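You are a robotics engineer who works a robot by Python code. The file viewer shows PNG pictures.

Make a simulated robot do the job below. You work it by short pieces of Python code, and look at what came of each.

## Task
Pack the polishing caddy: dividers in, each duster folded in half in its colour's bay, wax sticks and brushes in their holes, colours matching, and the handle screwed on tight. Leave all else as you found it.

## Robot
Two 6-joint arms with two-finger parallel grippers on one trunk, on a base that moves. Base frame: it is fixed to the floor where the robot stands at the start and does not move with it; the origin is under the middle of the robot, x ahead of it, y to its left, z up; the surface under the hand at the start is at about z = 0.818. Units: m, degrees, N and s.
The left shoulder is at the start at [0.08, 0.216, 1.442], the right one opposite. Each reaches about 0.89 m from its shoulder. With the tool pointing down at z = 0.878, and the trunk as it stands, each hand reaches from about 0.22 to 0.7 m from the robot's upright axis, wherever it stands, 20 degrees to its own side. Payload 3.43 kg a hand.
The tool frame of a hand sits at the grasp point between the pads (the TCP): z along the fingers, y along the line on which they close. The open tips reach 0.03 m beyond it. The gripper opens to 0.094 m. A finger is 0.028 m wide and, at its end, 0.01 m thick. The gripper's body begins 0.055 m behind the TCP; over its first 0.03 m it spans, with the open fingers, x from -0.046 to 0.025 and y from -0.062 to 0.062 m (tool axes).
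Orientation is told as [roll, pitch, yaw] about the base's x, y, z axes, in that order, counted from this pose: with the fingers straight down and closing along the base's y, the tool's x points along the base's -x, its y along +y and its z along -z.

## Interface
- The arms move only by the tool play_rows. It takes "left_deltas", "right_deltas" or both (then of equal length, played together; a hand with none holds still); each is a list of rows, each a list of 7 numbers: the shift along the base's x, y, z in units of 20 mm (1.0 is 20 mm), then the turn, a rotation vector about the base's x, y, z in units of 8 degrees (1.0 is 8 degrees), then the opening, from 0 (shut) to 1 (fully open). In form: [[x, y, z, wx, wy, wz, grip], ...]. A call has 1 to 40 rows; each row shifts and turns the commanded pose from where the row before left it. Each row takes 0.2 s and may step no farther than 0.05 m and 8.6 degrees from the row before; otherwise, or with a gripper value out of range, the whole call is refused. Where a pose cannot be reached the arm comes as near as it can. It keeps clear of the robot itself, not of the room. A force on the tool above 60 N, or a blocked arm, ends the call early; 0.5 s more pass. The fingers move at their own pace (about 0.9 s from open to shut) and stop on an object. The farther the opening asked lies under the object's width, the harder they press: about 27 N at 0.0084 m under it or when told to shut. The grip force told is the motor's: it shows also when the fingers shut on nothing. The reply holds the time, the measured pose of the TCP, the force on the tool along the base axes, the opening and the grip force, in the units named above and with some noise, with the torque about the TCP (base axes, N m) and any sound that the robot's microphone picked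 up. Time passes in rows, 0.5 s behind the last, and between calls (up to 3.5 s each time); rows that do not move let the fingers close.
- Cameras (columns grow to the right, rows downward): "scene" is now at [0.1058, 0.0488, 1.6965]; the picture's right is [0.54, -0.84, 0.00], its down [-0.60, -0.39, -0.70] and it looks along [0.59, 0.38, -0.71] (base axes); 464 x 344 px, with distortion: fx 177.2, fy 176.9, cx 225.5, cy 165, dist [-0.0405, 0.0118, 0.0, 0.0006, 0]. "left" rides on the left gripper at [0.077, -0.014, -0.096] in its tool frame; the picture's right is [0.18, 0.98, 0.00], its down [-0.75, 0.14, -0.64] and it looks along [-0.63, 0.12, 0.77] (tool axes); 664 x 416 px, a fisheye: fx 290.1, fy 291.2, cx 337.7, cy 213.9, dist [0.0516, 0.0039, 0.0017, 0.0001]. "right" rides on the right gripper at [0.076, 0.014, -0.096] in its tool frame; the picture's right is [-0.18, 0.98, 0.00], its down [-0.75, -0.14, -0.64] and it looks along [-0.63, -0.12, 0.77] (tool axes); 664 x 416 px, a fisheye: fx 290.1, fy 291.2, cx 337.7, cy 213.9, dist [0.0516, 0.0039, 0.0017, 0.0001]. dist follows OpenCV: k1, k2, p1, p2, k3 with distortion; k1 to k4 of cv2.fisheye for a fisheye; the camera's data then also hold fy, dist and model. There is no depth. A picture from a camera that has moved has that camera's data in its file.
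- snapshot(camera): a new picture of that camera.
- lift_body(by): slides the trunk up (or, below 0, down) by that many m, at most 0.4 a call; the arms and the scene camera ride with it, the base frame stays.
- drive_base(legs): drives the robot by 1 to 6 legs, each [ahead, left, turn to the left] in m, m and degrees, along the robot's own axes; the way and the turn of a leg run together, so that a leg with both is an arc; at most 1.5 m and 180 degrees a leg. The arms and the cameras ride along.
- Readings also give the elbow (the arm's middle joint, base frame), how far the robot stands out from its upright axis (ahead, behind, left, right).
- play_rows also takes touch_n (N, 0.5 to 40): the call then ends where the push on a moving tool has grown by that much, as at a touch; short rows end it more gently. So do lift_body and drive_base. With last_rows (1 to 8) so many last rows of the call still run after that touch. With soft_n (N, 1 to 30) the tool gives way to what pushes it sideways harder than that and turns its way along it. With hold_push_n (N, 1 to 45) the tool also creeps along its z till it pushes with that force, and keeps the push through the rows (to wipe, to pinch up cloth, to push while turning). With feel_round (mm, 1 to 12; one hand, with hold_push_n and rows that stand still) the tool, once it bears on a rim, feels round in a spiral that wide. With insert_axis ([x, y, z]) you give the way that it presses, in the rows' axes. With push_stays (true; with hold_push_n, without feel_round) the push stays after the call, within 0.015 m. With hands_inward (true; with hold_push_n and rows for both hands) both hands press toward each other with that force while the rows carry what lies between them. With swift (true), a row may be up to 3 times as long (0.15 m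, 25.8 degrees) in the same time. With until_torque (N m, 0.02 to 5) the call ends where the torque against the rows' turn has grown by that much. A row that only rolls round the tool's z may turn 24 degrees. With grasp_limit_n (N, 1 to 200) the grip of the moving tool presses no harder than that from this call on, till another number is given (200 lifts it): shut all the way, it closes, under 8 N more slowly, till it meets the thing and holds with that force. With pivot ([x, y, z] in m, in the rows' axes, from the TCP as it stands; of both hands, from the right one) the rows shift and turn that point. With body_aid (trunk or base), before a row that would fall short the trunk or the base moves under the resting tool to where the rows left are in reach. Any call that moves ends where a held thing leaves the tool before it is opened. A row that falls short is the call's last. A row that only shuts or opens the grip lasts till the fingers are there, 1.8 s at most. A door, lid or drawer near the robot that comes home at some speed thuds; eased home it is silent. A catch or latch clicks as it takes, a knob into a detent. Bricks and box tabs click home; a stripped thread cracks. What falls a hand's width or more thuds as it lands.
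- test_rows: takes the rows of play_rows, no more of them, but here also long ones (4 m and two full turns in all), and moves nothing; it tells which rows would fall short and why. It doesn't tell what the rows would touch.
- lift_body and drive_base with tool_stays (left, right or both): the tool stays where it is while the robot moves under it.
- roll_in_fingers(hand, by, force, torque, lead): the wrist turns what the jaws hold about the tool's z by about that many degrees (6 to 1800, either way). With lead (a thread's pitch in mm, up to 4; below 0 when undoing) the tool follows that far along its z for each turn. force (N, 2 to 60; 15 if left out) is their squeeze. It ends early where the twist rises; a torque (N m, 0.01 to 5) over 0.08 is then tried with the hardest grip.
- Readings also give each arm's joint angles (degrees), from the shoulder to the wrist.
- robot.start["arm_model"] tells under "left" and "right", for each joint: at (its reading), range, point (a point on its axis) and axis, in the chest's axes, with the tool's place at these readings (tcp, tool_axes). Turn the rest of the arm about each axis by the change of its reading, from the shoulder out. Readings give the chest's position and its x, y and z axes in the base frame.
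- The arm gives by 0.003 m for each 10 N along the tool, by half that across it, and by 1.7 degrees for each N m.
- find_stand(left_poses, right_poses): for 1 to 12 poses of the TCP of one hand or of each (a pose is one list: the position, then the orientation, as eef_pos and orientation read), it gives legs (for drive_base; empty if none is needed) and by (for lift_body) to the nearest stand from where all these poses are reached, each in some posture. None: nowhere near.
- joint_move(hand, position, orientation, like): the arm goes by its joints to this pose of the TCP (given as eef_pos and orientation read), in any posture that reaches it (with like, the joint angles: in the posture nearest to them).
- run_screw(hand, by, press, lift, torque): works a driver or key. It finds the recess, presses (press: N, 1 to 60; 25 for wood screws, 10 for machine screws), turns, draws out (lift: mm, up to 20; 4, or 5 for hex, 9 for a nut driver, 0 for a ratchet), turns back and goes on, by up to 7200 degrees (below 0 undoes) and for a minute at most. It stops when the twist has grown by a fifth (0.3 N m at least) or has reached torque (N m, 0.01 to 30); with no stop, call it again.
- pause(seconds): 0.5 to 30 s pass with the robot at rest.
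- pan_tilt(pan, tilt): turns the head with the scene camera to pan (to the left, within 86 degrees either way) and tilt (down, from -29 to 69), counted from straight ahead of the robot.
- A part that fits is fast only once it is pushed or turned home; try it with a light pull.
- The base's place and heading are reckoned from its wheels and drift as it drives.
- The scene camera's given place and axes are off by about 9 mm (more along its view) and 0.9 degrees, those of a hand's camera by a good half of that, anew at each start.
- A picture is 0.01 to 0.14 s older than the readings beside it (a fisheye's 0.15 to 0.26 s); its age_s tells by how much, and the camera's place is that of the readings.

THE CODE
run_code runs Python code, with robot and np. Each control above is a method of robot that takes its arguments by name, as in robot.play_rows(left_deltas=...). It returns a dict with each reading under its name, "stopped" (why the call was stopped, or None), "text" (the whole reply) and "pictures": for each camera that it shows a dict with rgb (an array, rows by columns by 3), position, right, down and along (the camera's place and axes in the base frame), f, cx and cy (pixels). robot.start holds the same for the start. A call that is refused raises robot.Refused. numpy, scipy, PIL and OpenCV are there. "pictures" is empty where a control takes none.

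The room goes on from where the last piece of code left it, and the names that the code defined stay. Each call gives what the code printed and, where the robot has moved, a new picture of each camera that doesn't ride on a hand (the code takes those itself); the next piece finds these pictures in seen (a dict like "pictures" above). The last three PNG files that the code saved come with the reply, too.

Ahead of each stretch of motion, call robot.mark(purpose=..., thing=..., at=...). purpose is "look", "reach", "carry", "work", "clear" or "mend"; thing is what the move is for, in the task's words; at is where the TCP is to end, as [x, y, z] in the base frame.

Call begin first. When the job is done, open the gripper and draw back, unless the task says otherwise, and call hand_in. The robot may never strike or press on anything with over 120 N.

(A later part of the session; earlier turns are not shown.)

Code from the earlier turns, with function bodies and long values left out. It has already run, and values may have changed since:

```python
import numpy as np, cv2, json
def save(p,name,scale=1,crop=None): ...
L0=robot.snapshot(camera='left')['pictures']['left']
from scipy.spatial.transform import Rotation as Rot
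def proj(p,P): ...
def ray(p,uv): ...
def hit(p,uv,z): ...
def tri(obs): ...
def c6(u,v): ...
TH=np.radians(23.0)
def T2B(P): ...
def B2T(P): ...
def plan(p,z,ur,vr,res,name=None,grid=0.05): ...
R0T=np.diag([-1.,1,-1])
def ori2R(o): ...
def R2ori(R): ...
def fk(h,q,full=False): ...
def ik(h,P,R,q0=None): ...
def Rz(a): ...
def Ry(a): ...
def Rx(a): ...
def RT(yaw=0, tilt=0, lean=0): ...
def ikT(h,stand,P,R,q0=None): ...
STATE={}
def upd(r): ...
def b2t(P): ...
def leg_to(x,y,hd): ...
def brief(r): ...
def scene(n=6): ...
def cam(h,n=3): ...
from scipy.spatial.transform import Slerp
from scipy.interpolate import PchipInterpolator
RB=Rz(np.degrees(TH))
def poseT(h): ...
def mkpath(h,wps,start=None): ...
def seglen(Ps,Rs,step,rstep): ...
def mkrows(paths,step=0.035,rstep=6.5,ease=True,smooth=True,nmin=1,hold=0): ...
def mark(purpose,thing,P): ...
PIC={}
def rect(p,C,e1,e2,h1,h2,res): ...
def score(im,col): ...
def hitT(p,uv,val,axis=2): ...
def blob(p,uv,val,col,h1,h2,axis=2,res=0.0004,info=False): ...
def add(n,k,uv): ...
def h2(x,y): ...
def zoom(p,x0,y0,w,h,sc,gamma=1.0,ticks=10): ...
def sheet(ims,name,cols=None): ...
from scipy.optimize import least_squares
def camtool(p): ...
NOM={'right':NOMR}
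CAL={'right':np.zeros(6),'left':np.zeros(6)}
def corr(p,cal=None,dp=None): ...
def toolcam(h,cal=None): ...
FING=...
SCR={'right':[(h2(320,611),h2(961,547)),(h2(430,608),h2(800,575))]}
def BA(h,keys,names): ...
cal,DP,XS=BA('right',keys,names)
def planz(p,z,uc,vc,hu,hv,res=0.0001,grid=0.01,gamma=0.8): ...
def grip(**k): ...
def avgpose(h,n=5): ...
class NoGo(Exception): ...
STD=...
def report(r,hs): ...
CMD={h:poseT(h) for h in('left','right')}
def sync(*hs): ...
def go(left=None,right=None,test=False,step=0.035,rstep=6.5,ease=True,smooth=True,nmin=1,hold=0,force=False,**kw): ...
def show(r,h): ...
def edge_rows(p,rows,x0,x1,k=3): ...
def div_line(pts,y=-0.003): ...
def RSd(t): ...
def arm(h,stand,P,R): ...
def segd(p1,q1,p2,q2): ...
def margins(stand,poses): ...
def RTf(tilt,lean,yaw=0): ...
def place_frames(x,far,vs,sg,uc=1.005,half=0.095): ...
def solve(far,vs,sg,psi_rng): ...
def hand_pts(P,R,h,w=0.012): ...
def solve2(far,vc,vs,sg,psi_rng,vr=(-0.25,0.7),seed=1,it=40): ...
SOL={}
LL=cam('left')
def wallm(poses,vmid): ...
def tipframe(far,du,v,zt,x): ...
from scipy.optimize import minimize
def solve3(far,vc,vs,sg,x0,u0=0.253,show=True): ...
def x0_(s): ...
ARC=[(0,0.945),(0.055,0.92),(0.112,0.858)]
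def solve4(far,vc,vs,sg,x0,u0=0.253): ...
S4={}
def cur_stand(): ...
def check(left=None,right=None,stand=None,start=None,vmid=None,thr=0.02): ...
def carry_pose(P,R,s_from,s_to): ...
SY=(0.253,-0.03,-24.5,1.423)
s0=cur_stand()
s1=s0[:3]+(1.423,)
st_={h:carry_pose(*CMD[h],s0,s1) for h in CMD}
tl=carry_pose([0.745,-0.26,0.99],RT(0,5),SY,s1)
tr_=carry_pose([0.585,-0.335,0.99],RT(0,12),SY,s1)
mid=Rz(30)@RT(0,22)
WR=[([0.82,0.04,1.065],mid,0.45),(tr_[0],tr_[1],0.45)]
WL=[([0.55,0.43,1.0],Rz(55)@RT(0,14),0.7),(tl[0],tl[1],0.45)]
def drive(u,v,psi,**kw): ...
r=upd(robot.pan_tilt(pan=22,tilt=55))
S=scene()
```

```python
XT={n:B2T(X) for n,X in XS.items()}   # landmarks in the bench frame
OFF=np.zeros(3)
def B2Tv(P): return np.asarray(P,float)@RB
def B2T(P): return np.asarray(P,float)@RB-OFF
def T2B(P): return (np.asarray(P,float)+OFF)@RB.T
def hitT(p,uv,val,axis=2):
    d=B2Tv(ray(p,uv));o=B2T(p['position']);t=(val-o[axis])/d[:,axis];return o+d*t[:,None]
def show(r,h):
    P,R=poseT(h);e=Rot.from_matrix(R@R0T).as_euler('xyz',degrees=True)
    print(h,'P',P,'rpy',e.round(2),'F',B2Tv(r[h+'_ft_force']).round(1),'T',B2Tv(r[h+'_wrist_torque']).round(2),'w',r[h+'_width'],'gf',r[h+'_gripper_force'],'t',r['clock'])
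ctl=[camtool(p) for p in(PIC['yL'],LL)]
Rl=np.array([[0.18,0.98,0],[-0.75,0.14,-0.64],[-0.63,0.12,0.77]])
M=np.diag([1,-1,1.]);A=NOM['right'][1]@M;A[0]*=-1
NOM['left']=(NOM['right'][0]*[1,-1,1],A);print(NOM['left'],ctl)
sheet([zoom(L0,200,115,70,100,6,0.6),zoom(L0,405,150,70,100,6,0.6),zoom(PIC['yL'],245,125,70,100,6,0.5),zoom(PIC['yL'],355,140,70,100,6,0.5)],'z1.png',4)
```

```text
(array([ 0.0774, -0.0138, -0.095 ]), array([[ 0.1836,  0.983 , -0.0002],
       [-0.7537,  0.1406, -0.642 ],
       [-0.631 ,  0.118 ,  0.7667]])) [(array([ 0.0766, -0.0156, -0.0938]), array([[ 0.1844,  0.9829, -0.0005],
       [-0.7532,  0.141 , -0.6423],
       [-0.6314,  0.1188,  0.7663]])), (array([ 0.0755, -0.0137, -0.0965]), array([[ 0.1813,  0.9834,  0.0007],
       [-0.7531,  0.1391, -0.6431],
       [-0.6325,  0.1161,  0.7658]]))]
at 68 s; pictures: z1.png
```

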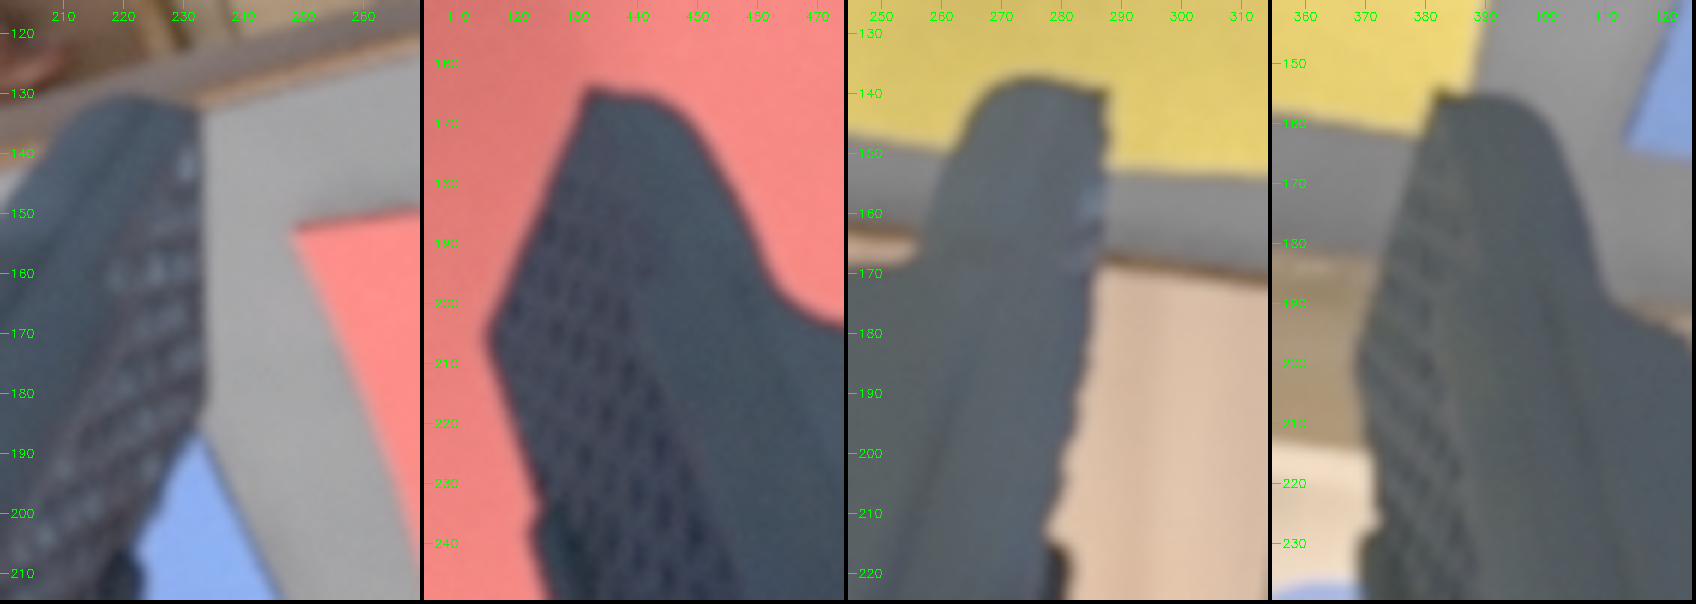

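```python
FING['left']=[(0.0941,-1,1,(233.2,132.6)),(0.0941,-1,-1,(234,181.5)),(0.0941,1,1,(431.5,163.6)),(0.0941,1,-1,(414,205.5)),(0.0421,-1,1,(288.2,139.2)),(0.0421,1,1,(381.5,154.2)),(0.0421,1,-1,(368.2,200.5))]
SCR['left']=[(h2(295,598),h2(1026,659)),(h2(466,630),h2(896,663))]
FG=dict(xw=0.0137,zt=0.0303,dw=0.0005,sc=np.array([[0.024,0.0394,-0.0623],[0.0239,0.0216,-0.0624]]))
LOBS={'left':[],'right':[]}
def register(obs,fitleft=False,apply=True):
    global TH,RB,OFF
    def f(x):
        Rn=Rz(np.degrees(TH+x[2]));r=[x[:2]/0.02,[x[2]/0.015],[x[3]/0.001]]
        for p,o in obs:
            cal=x[4:10] if(fitleft and p['hand']=='left') else None
            c=corr(p,cal);X=np.array([XT[n] for n in o]);X0=np.array([1.0,0,0])
            Pb=T2B(X0+[x[0],x[1],x[3]])+(X-X0)@Rn.T
            r.append(((proj(c,Pb)-np.array(list(o.values())))/0.6).ravel())
        if fitleft:
            cal=x[4:10];t=toolcam('left',cal);r+=[cal[:3]/0.005,cal[3:]/0.009]
            r.append(((proj(t,[[sx*FG['xw'],sy*(w/2+FG['dw']),FG['zt']] for w,sy,sx,uv in FING['left']])-np.array([f_[3] for f_ in FING['left']]))/0.5).ravel())
            for s,o in zip(FG['sc'],SCR['left']): r.append(((proj(t,[s*[1,-1,1],s])-np.array(o))/0.7).ravel())
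        return np.concatenate(r)
    s=least_squares(f,np.r_[0,0,0,0,CAL['left']] if fitleft else np.zeros(4),loss='soft_l1',x_scale=0.001);x=s.x
    sd=np.sqrt(np.diag(np.linalg.inv(s.jac.T@s.jac)))
    print('shift mm',x[[0,1,3]]*1000,'yaw',np.degrees(x[2]).round(2),'sd',sd[:2]*1000,np.degrees(sd[2]).round(2))
    if fitleft: print('cal',x[4:7]*1000,np.degrees(x[7:10]))
    if apply:
        if fitleft: CAL['left']=x[4:10]
        O=T2B(np.array([1.0+x[0],x[1],0]));TH=TH+x[2];RB=Rz(np.degrees(TH));OFF=O@RB-np.array([1.0,0,0]);OFF[2]=0;sync()
        for p,o in obs: print({n:np.round(proj(corr(p),T2B(XT[n]))[0]-uv,1).tolist() for n,uv in o.items()})
oL=dict(hh1=h2(293,294),bNR=h2(138,294),nut1=h2(582,509),bfr=h2(830,329),bfl=h2(1144,403),sY=h2(999,440),sB=h2(1166,466),sR=h2(1269,484),stud=h2(1202,645),rB=h2(727,491),h1=h2(732,566))
oR=dict(bfr=h2(961,398),yfl=h2(922,410),sY=h2(1101,435),sB=h2(1247,406),stud=h2(1268,571),fstud=h2(1094,681))
register([(PIC['yL'],oL),(PIC['yR'],oR)],fitleft=True)
print(cur_stand(),poseT('left')[0],poseT('right')[0])
cR=corr(PIC['yR']);cL=corr(PIC['yL'])
plan(cR,0.82,(0.52,0.88),(-0.5,-0.1),0.0005,'r.png');plan(cL,0.82,(0.52,0.88),(-0.5,-0.1),0.0005,'l.png')
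print(hitT(cR,[h2(435,135),h2(989,47),h2(922,410)],0.82))
```

```text
shift mm [-0.0094 -4.7383  1.0364] yaw -0.61 sd [0.6592 0.5521] 0.12
cal [-3.8709  2.7435  6.4724] [-0.4937 -0.3676  0.2254]
{'hh1': [1.1, -0.4], 'bNR': [-0.6, -0.4], 'nut1': [0.5, 0.6], 'bfr': [-0.4, -1.0], 'bfl': [-3.5, -1.0], 'sY': [0.3, -1.0], 'sB': [-0.7, -0.0], 'sR': [-1.2, -0.5], 'stud': [0.1, -0.8], 'rB': [1.2, 0.2], 'h1': [-0.1, -0.1]}
{'bfr': [-0.4, -0.4], 'yfl': [-1.8, -1.9], 'sY': [-0.3, -1.6], 'sB': [-0.7, -0.9], 'stud': [-0.0, -0.7], 'fstud': [-0.7, 0.3]}
(np.float64(0.2502136300591692), np.float64(-0.03525060673326637), np.float64(-24.18766614698965), np.float64(1.4223999999999999)) [ 0.7426 -0.2606  0.9906] [ 0.5847 -0.3413  0.9905]
[[ 0.5718 -0.4381  0.82  ]
 [ 0.5735 -0.1878  0.82  ]
 [ 0.8295 -0.1915  0.82  ]]
at 68 s; pictures: r.png, l.png
```

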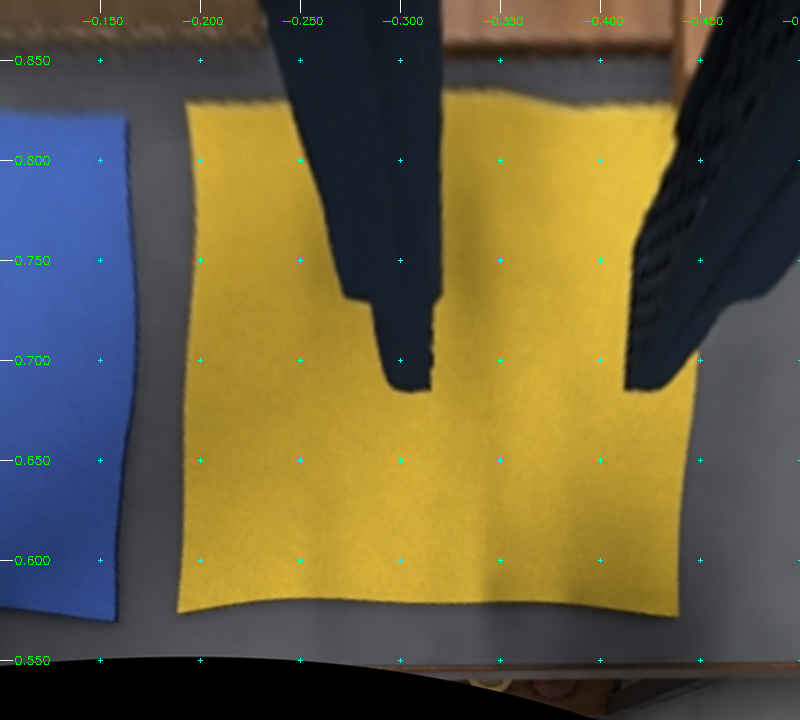

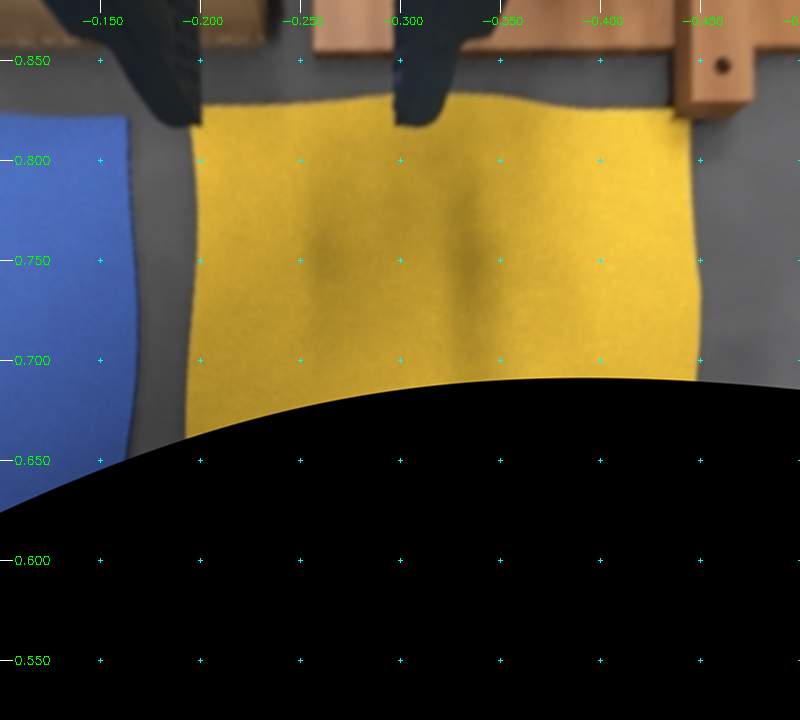

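```python
def lift(by,**kw):
    r=upd(robot.lift_body(by=float(by),**kw));sync();print('chest z',r['chest position'][2],poseT('left')[0],poseT('right')[0],r['stopped'])
    for k in r:
        if k not in STD: print('   !',k,':',r[k])
    return r
V=RT(0,0)
r=lift(-0.068)
PF=np.array([0.789,-0.321]);PN=np.array([0.604,-0.3145])
WL=[([*PF,0.875],V,0.42),([*PF,0.856],V,0.42)];WR=[([*PN,0.875],V,0.42),([*PN,0.856],V,0.42)]
check(WL,WR)
r=go(WL,WR,step=0.025)
r=go([(None,None,0.42)],[(None,None,0.42)],hold=4,hold_push_n=6)
PIC['p1L']=cam('left');PIC['p1R']=cam('right');save(PIC['p1L'],'l.png',2);save(PIC['p1R'],'r.png',2)
```

```text
chest z 1.3552 [ 0.7433 -0.2612  0.9215] [ 0.5854 -0.3424  0.9229] None
   margins {'lj6': (0.019, 0), 'rj6': (0.004, 21)}
left P [ 0.7897 -0.3215  0.8558] rpy [0.2  0.1  0.11] F [-0.4 -1.  -0.8] T [0.04 0.   0.02] w 0.04 gf 0.0 t 71.4
right P [ 0.6033 -0.3134  0.8554] rpy [-0.1   0.    0.01] F [-0.3  0.1 -0.7] T [-0.01 -0.01  0.01] w 0.0396 gf 0.0 t 71.4
left P [ 0.7879 -0.3217  0.8529] rpy [0.1  0.1  0.11] F [0.6 1.8 6.7] T [-0.01  0.01  0.  ] w 0.04 gf 0.1 t 72.5
right P [ 0.603  -0.3133  0.8527] rpy [-0.1   0.   -0.09] F [-1.4 -1.   5.8] T [-0.04  0.02 -0.03] w 0.0396 gf 0.0 t 72.5
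   ! left_mean force : [-0.35, 0.6, 3.17]
   ! right_mean force : [-0.11, -0.36, 3.08]
at 73 s; pictures: scene, l.png, r.png
```

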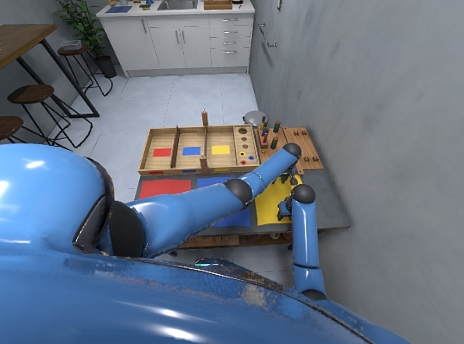

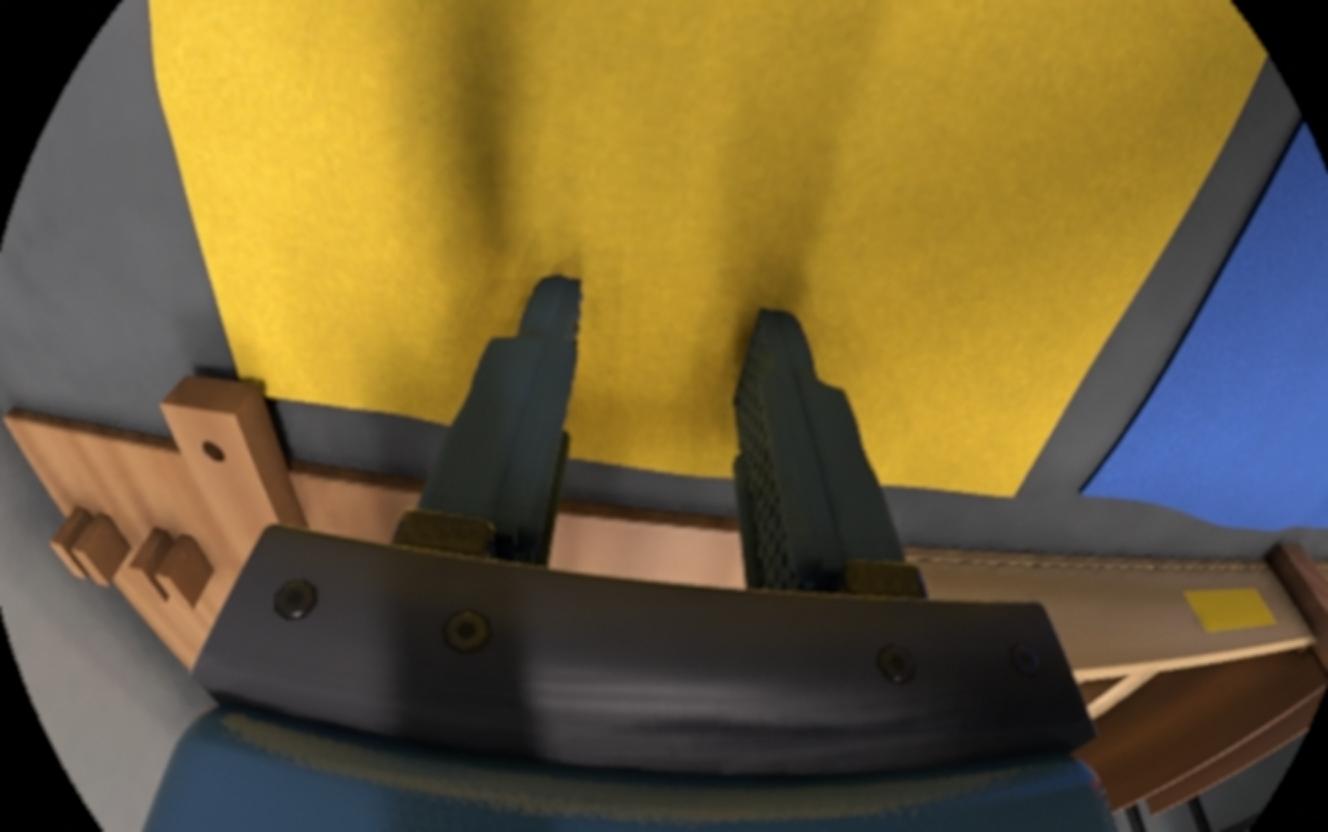

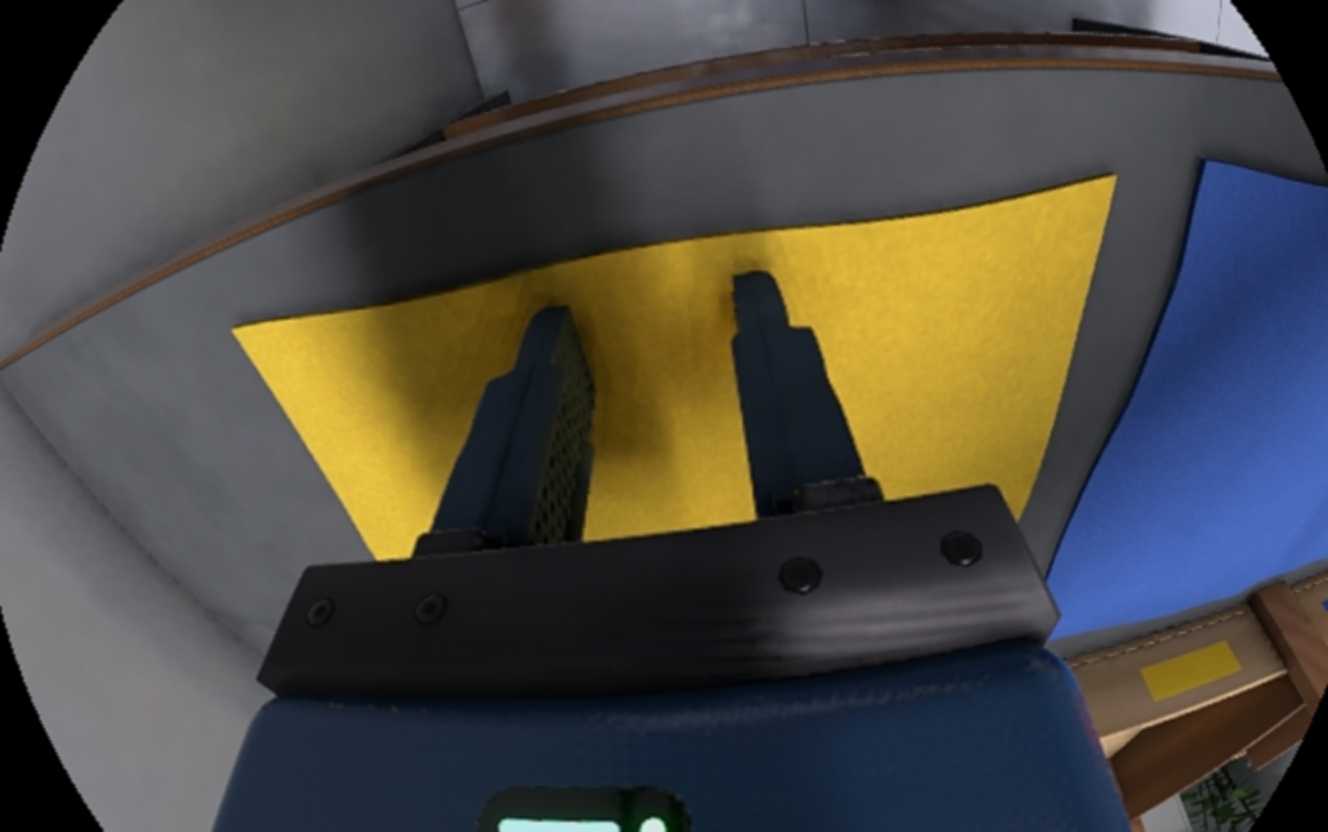

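```python
mark('work','yellow duster',[0.789,-0.321,0.853])
r=grip(left=0.0,right=0.0,hold_push_n=6);sync();report(r,['left','right'])
PIC['p2L']=cam('left');PIC['p2R']=cam('right');save(PIC['p2L'],'l.png',2);save(PIC['p2R'],'r.png',2)
```

```text
left P [ 0.7887 -0.3225  0.8531] rpy [0.   0.   0.11] F [-0.2 -0.7  6.7] T [-0.01  0.06  0.03] w 0.0049 gf 4.1 t 77.7
right P [ 0.6029 -0.3139  0.8517] rpy [-0.2   0.    0.01] F [-0.3 -0.7  4.6] T [-0.01  0.    0.01] w 0.0047 gf 4.8 t 77.7
at 78 s; pictures: scene, l.png, r.png
```

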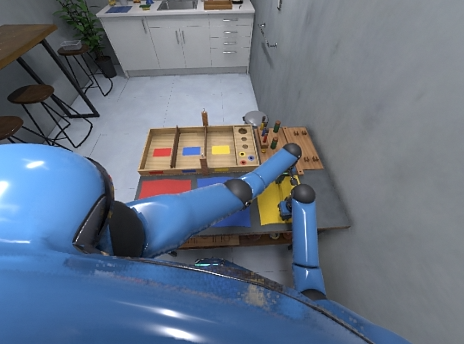

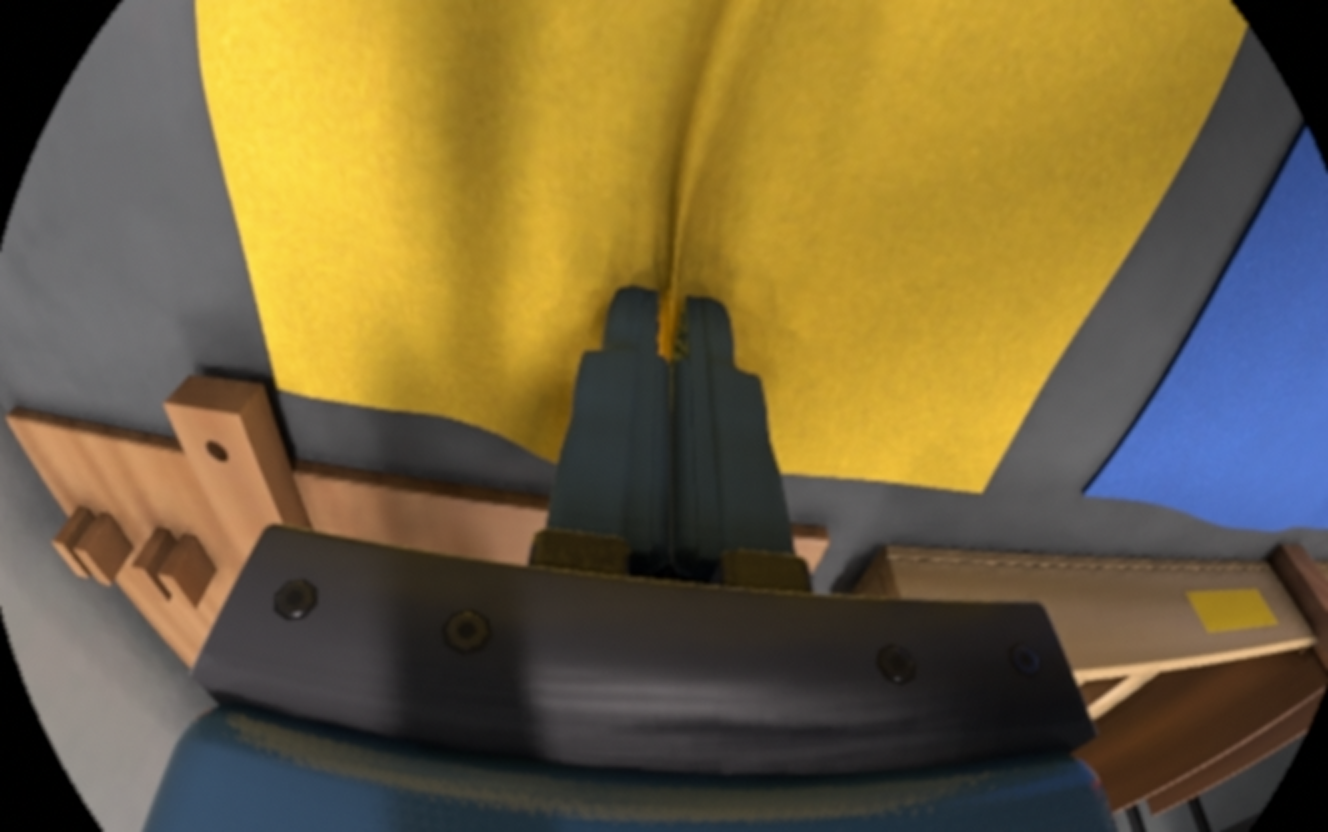

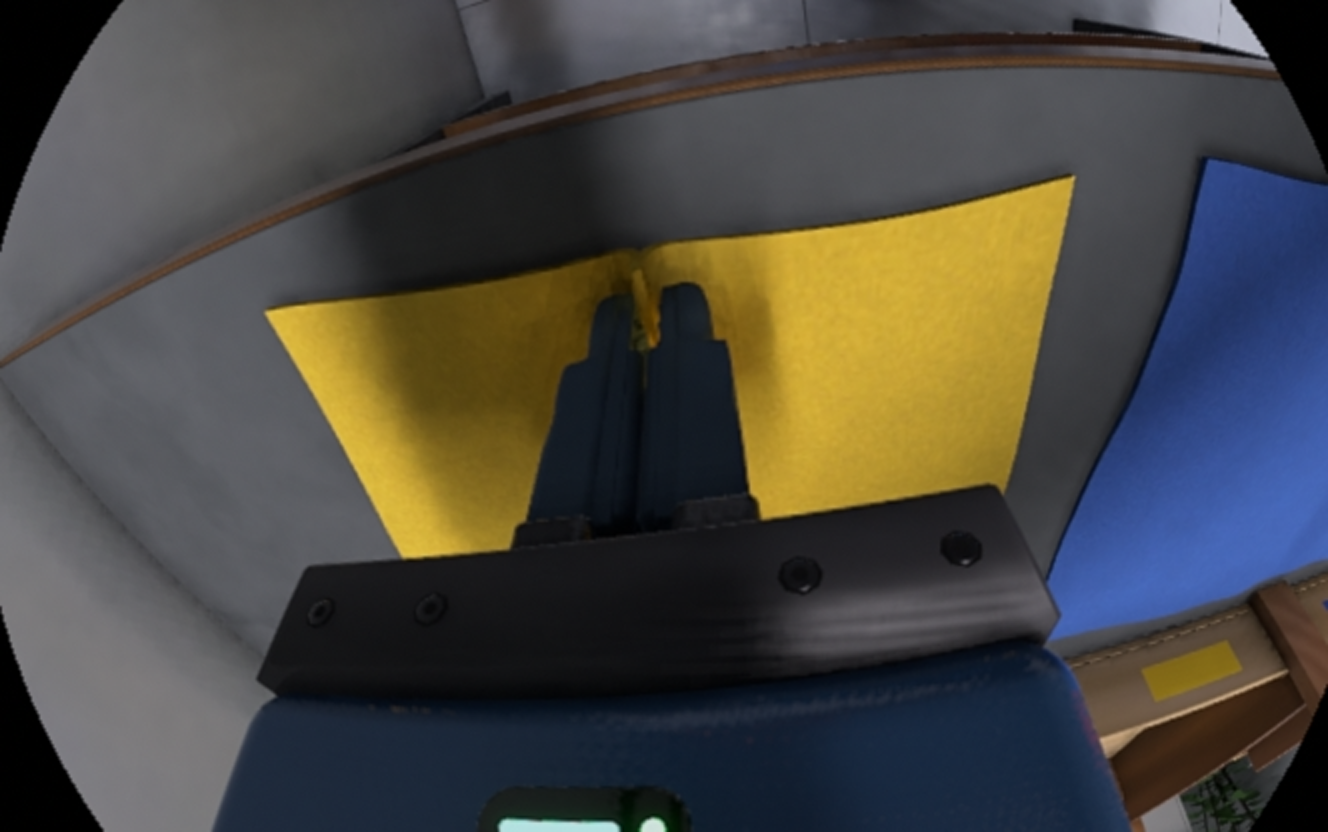

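```python
mark('carry','yellow duster',[1.085,-0.085,0.885])
r=lift(0.075);report(r,['left','right'])
PIC['p3L']=cam('left');PIC['p3R']=cam('right');save(PIC['p3L'],'l.png',2);save(PIC['p3R'],'r.png',2)
```

```text
chest z 1.4303 [ 0.7874 -0.3219  0.9231] [ 0.6022 -0.3128  0.9242] None
left P [ 0.7874 -0.3219  0.9231] rpy [0.2  0.   0.01] F [ 0.2 -0.6  0. ] T [ 0.01 -0.01 -0.01] w 0.0043 gf 3.2 t 79.2
right P [ 0.6022 -0.3128  0.9242] rpy [-0.3   0.2   0.01] F [ 0.6 -0.   0.2] T [ 0.01 -0.02  0.03] w 0.0043 gf 3.9 t 79.2
at 79 s; pictures: scene, l.png, r.png
```

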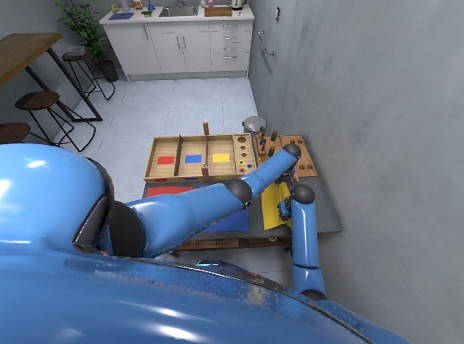

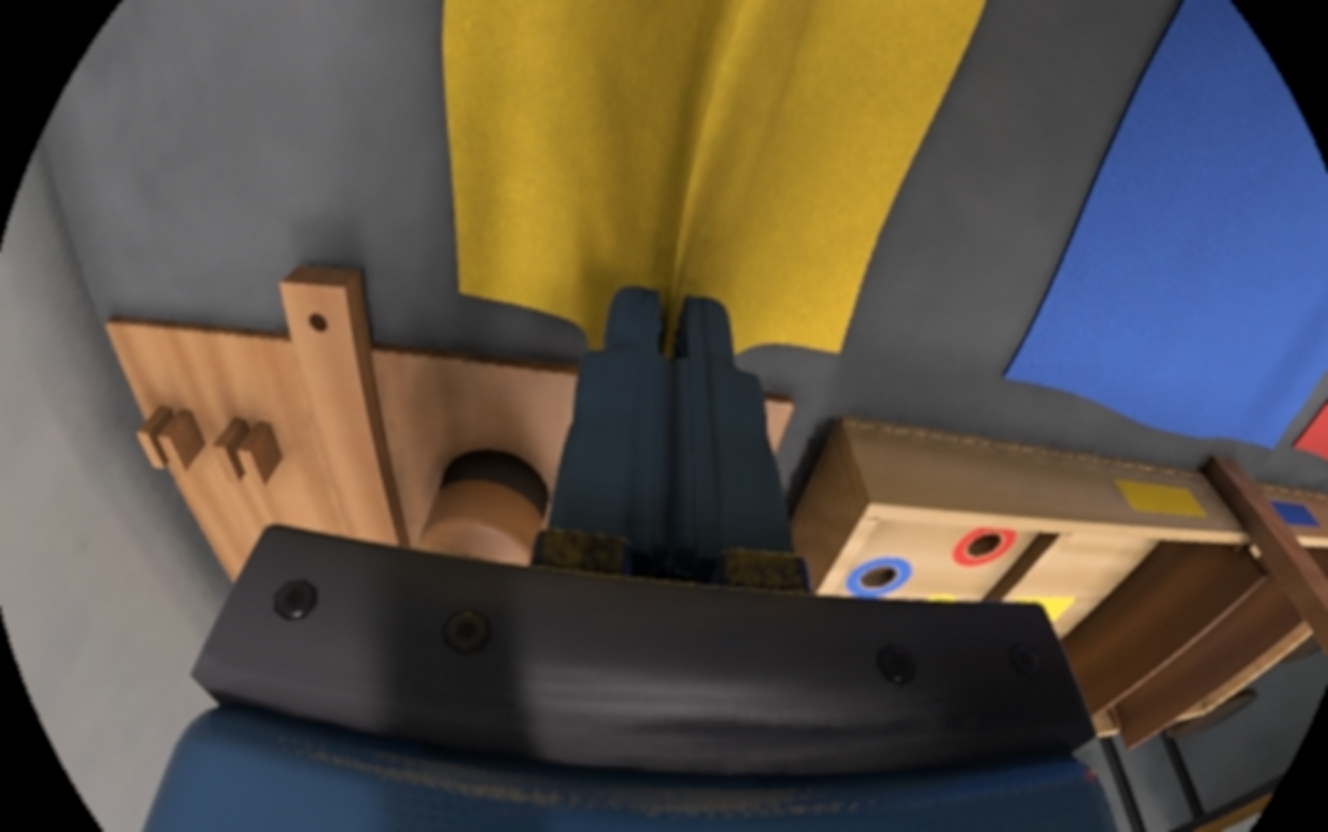

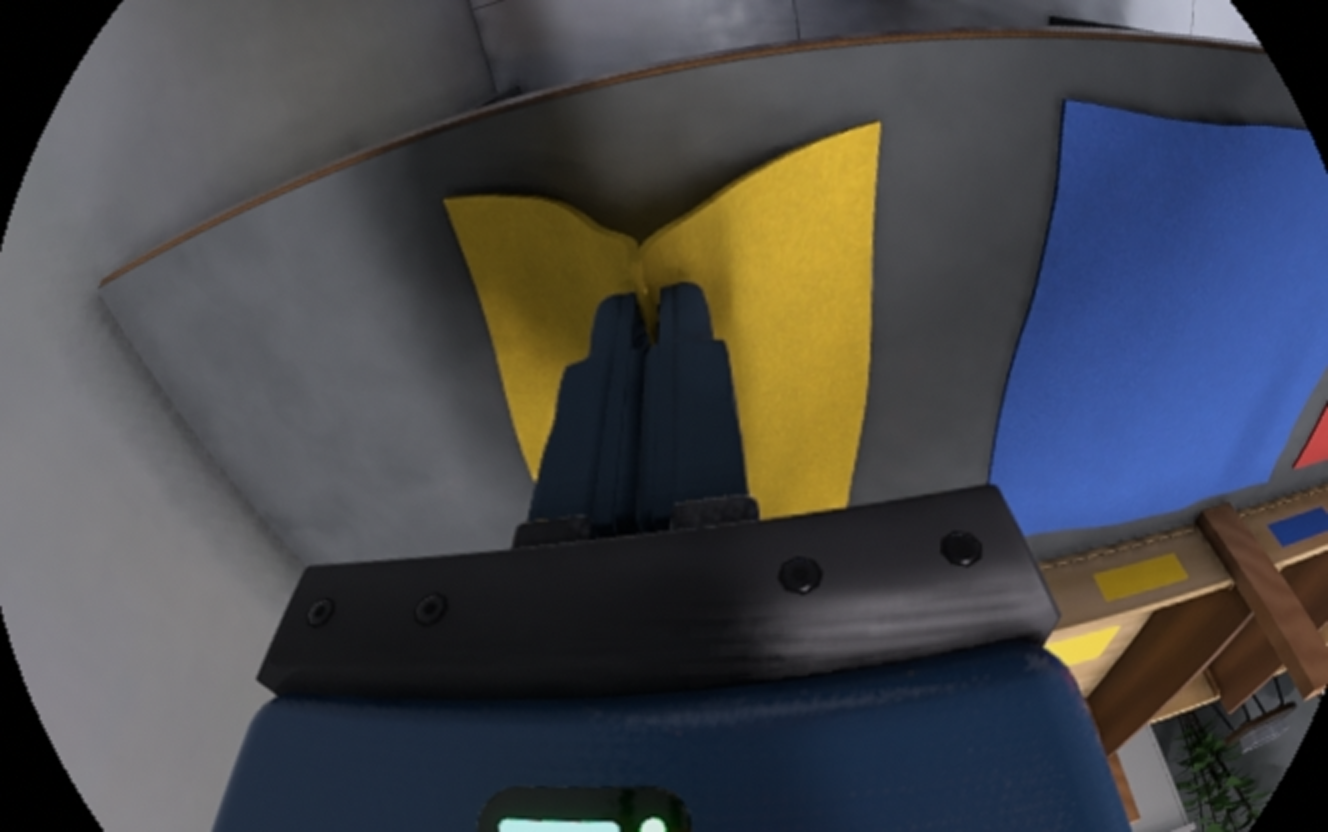

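```python
def wps(frames,g=0.0,sep=(0,0)):
    WL=[];WR=[]
    for fr in frames:
        du,v,zt,a=fr[:4];gg=fr[4] if len(fr)>4 else g
        d=tipframe('left',du,v,zt,list(a)+[0,0]);WL.append((d['left'][0],d['left'][1],gg));WR.append((d['right'][0],d['right'][1],gg))
    return WL,WR
WL,WR=wps([(-0.295,-0.31,0.955,(3,0,8,0)),(-0.27,-0.22,1.0,(7,-4,15,3)),(-0.15,-0.1,1.005,(9,-6,15,8)),(-0.02,-0.05,1.005,(12,-7,15,12)),(0,-0.035,1.0,(12,-7,15,14))])
check(WL,WR);go(WL,WR,test=True)
```

```text
margins {'lreach': (0.003, 39), 'rreach': (0.01, 39), 'rj6': (0.005, 10)}
16 rows: every row is in reach
at 79 s; pictures: scene
```

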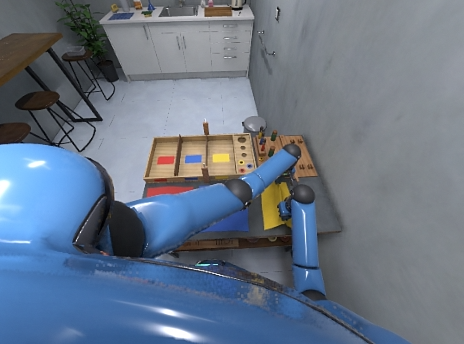

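```python
UN,UF=0.904,1.086
WL,WR=wps([(-0.295,-0.31,0.955,(3,0,8,0)),(-0.27,-0.22,1.0,(7,-4,15,3)),(-0.15,-0.1,1.005,(11,-6,16,8)),(-0.02,-0.05,1.005,(15,-8,16,12)),(0,-0.03,1.0,(16,-9,17,14))])
check(WL,WR)
r=go(WL,WR,step=0.028,hold=2)
def both(tag):
    PIC[tag+'L']=cam('left');PIC[tag+'R']=cam('right');save(PIC[tag+'L'],'l.png',2);save(PIC[tag+'R'],'r.png',2)
both('p4');S=scene();sheet([zoom(S,150,90,170,130,7,0.9)],'z1.png')
```

```text
margins {'lreach': (0.017, 0), 'rreach': (0.014, 39), 'rj6': (0.005, 10)}
left P [ 1.0778 -0.0241  1.0273] rpy [ -9.3  -15.9    2.61] F [0.4 0.6 0.5] T [0.02 0.04 0.01] w 0.0043 gf 3.3 t 83.6
right P [ 0.8946 -0.0368  1.0275] rpy [ 14.7  -16.7   -4.19] F [ 1.   0.3 -0.1] T [0.03 0.01 0.03] w 0.0042 gf 3.8 t 83.6
   ! left_mean force : [-0.27, 0.17, 0.01]
   ! right_mean force : [0.48, 0.21, -0.6]
at 86 s; pictures: scene, l.png, r.png, z1.png
```

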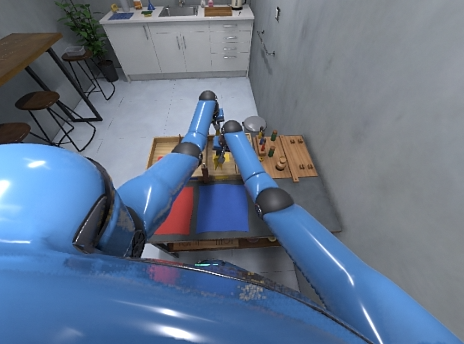

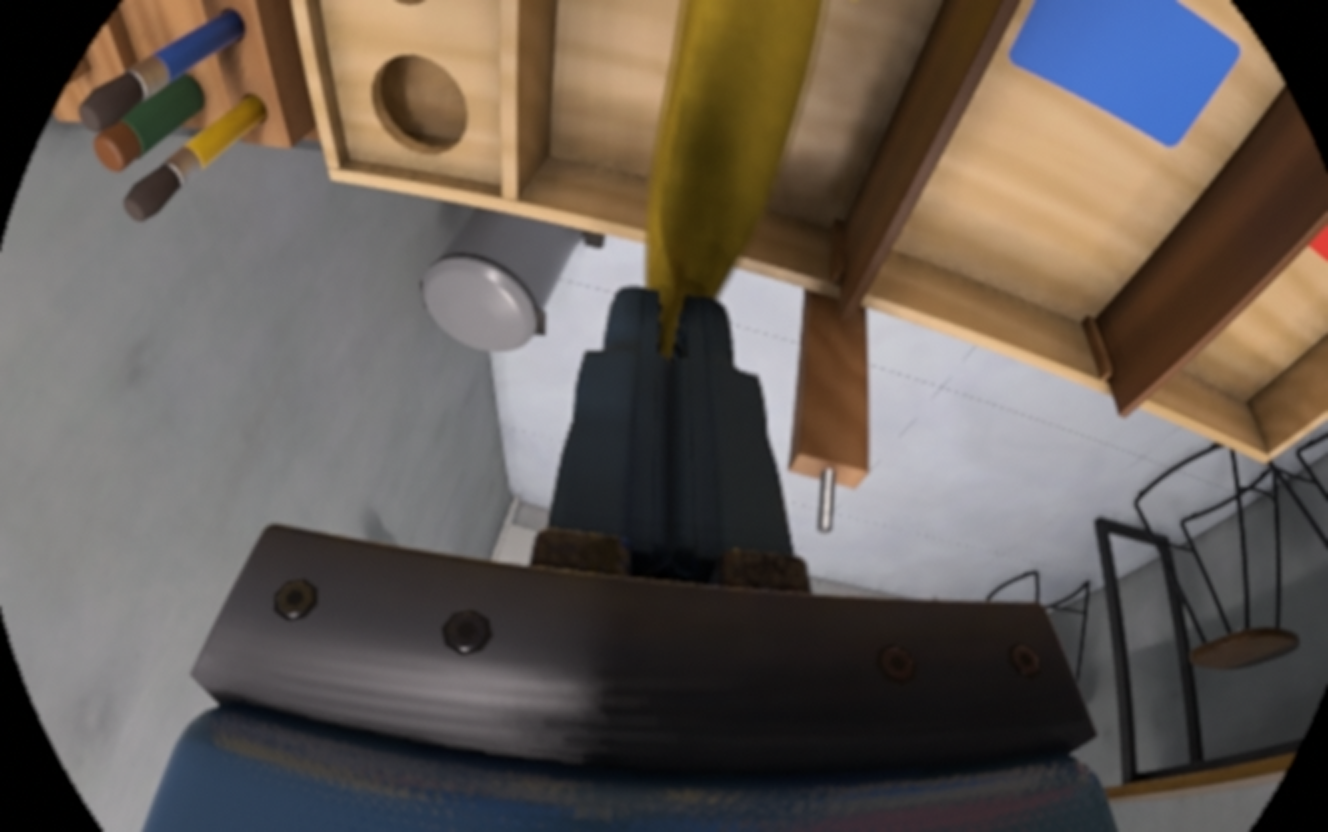

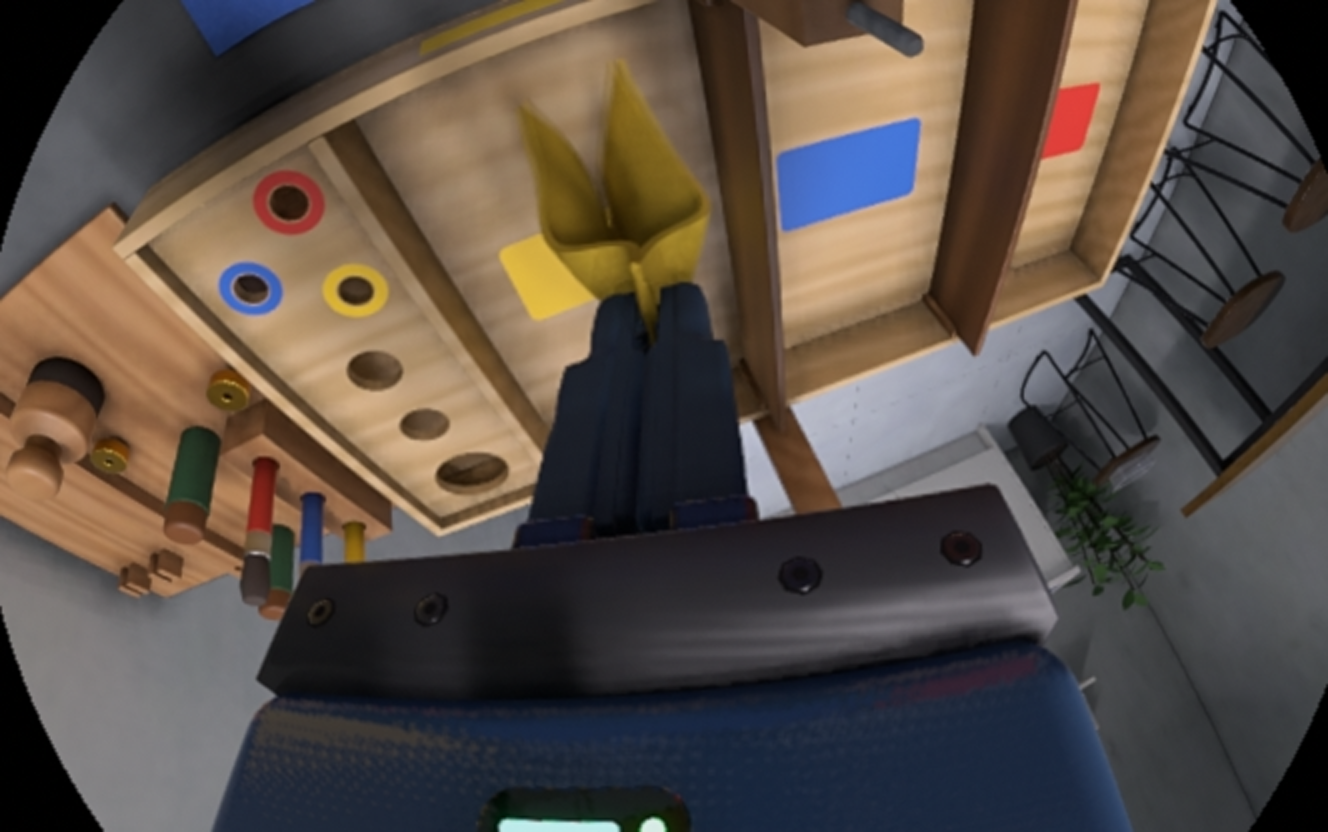

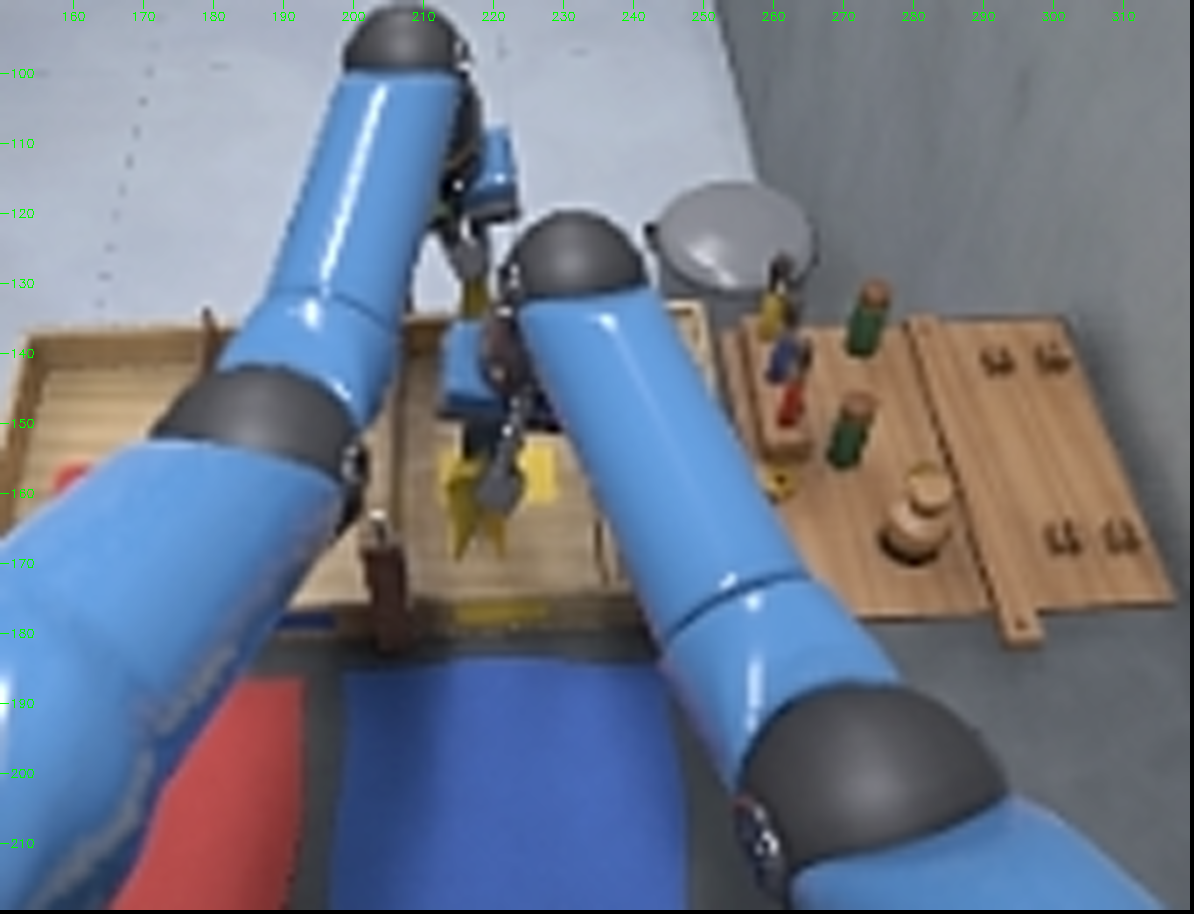

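```python
cR=corr(PIC['p4R'])
for uv,s in((h2(520,100),(221,169.5)),(h2(620,58),(215,170))):
    X,e=tri([(cR,uv),(S,s)]);print(B2T(X),e,[hitT(cR,uv,z)[0] for z in(0.885,0.9)])
sY=cur_stand()[:3]+(1.26,)
ARCF=[(0,0.02,0.985,(14,-9,15,20)),(0,0.03,0.945,(12,-9,14,21)),(0,0.01,0.93,(12,-10,14,18)),(0,-0.035,0.915,(13,-12,14,11)),(0,-0.075,0.885,(15,-15,15,4)),(0,-0.095,0.858,(16,-18,15,0))]
WL,WR=wps(ARCF);w=check(WL,WR,sY,vmid=-0.04,thr=0.03)
```

```text
[ 0.8801 -0.0457  0.8825] [array([ 0.4, -0.3]), array([ 0.1, -0. ])] [array([ 0.8792, -0.0459,  0.885 ]), array([ 0.8733, -0.0453,  0.9   ])]
[ 0.871  -0.0109  0.8952] [array([-4.6, -0.4]), array([-0.6, -0.2])] [array([ 0.8762, -0.0064,  0.885 ]), array([ 0.8705, -0.0085,  0.9   ])]
   margins {'lreach': (0.02, 39), 'lpost': (0.027, 39), 'rreach': (0.019, 16), 'rpost': (0.023, 15), 'rtorso': (0.019, 12), 'arms': (0.009, 2), 'bay': (0.002, 39)}
at 86 s; pictures: none, as the robot has not moved
```

```python
r=lift(-0.15,tool_stays='both')
A1=[(0.004,0.012,0.98,(14,-10,15,20)),(0.004,0.028,0.945,(12,-10,14,21))]
WL,WR=wps(A1);check(WL,WR,vmid=-0.04)
r=go(WL,WR,step=0.015,hold=1)
both('p5')
```

```text
chest z 1.28 [ 1.0794 -0.0241  1.028 ] [ 0.8952 -0.0365  1.0277] None
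   margins {'rreach': (0.014, 39), 'arms': (0.012, 0)}
left P [1.0835 0.0336 0.9704] rpy [-10.3  -11.9    2.11] F [ 0.4  0.1 -0.1] T [ 0.03 -0.    0.04] w 0.0043 gf 2.5 t 90.4
right P [0.9021 0.019  0.9692] rpy [ 21.8  -13.1   -5.09] F [-0.1 -0.7  0.4] T [-0.01  0.01  0.01] w 0.0042 gf 3.4 t 90.4
at 91 s; pictures: scene, l.png, r.png
```

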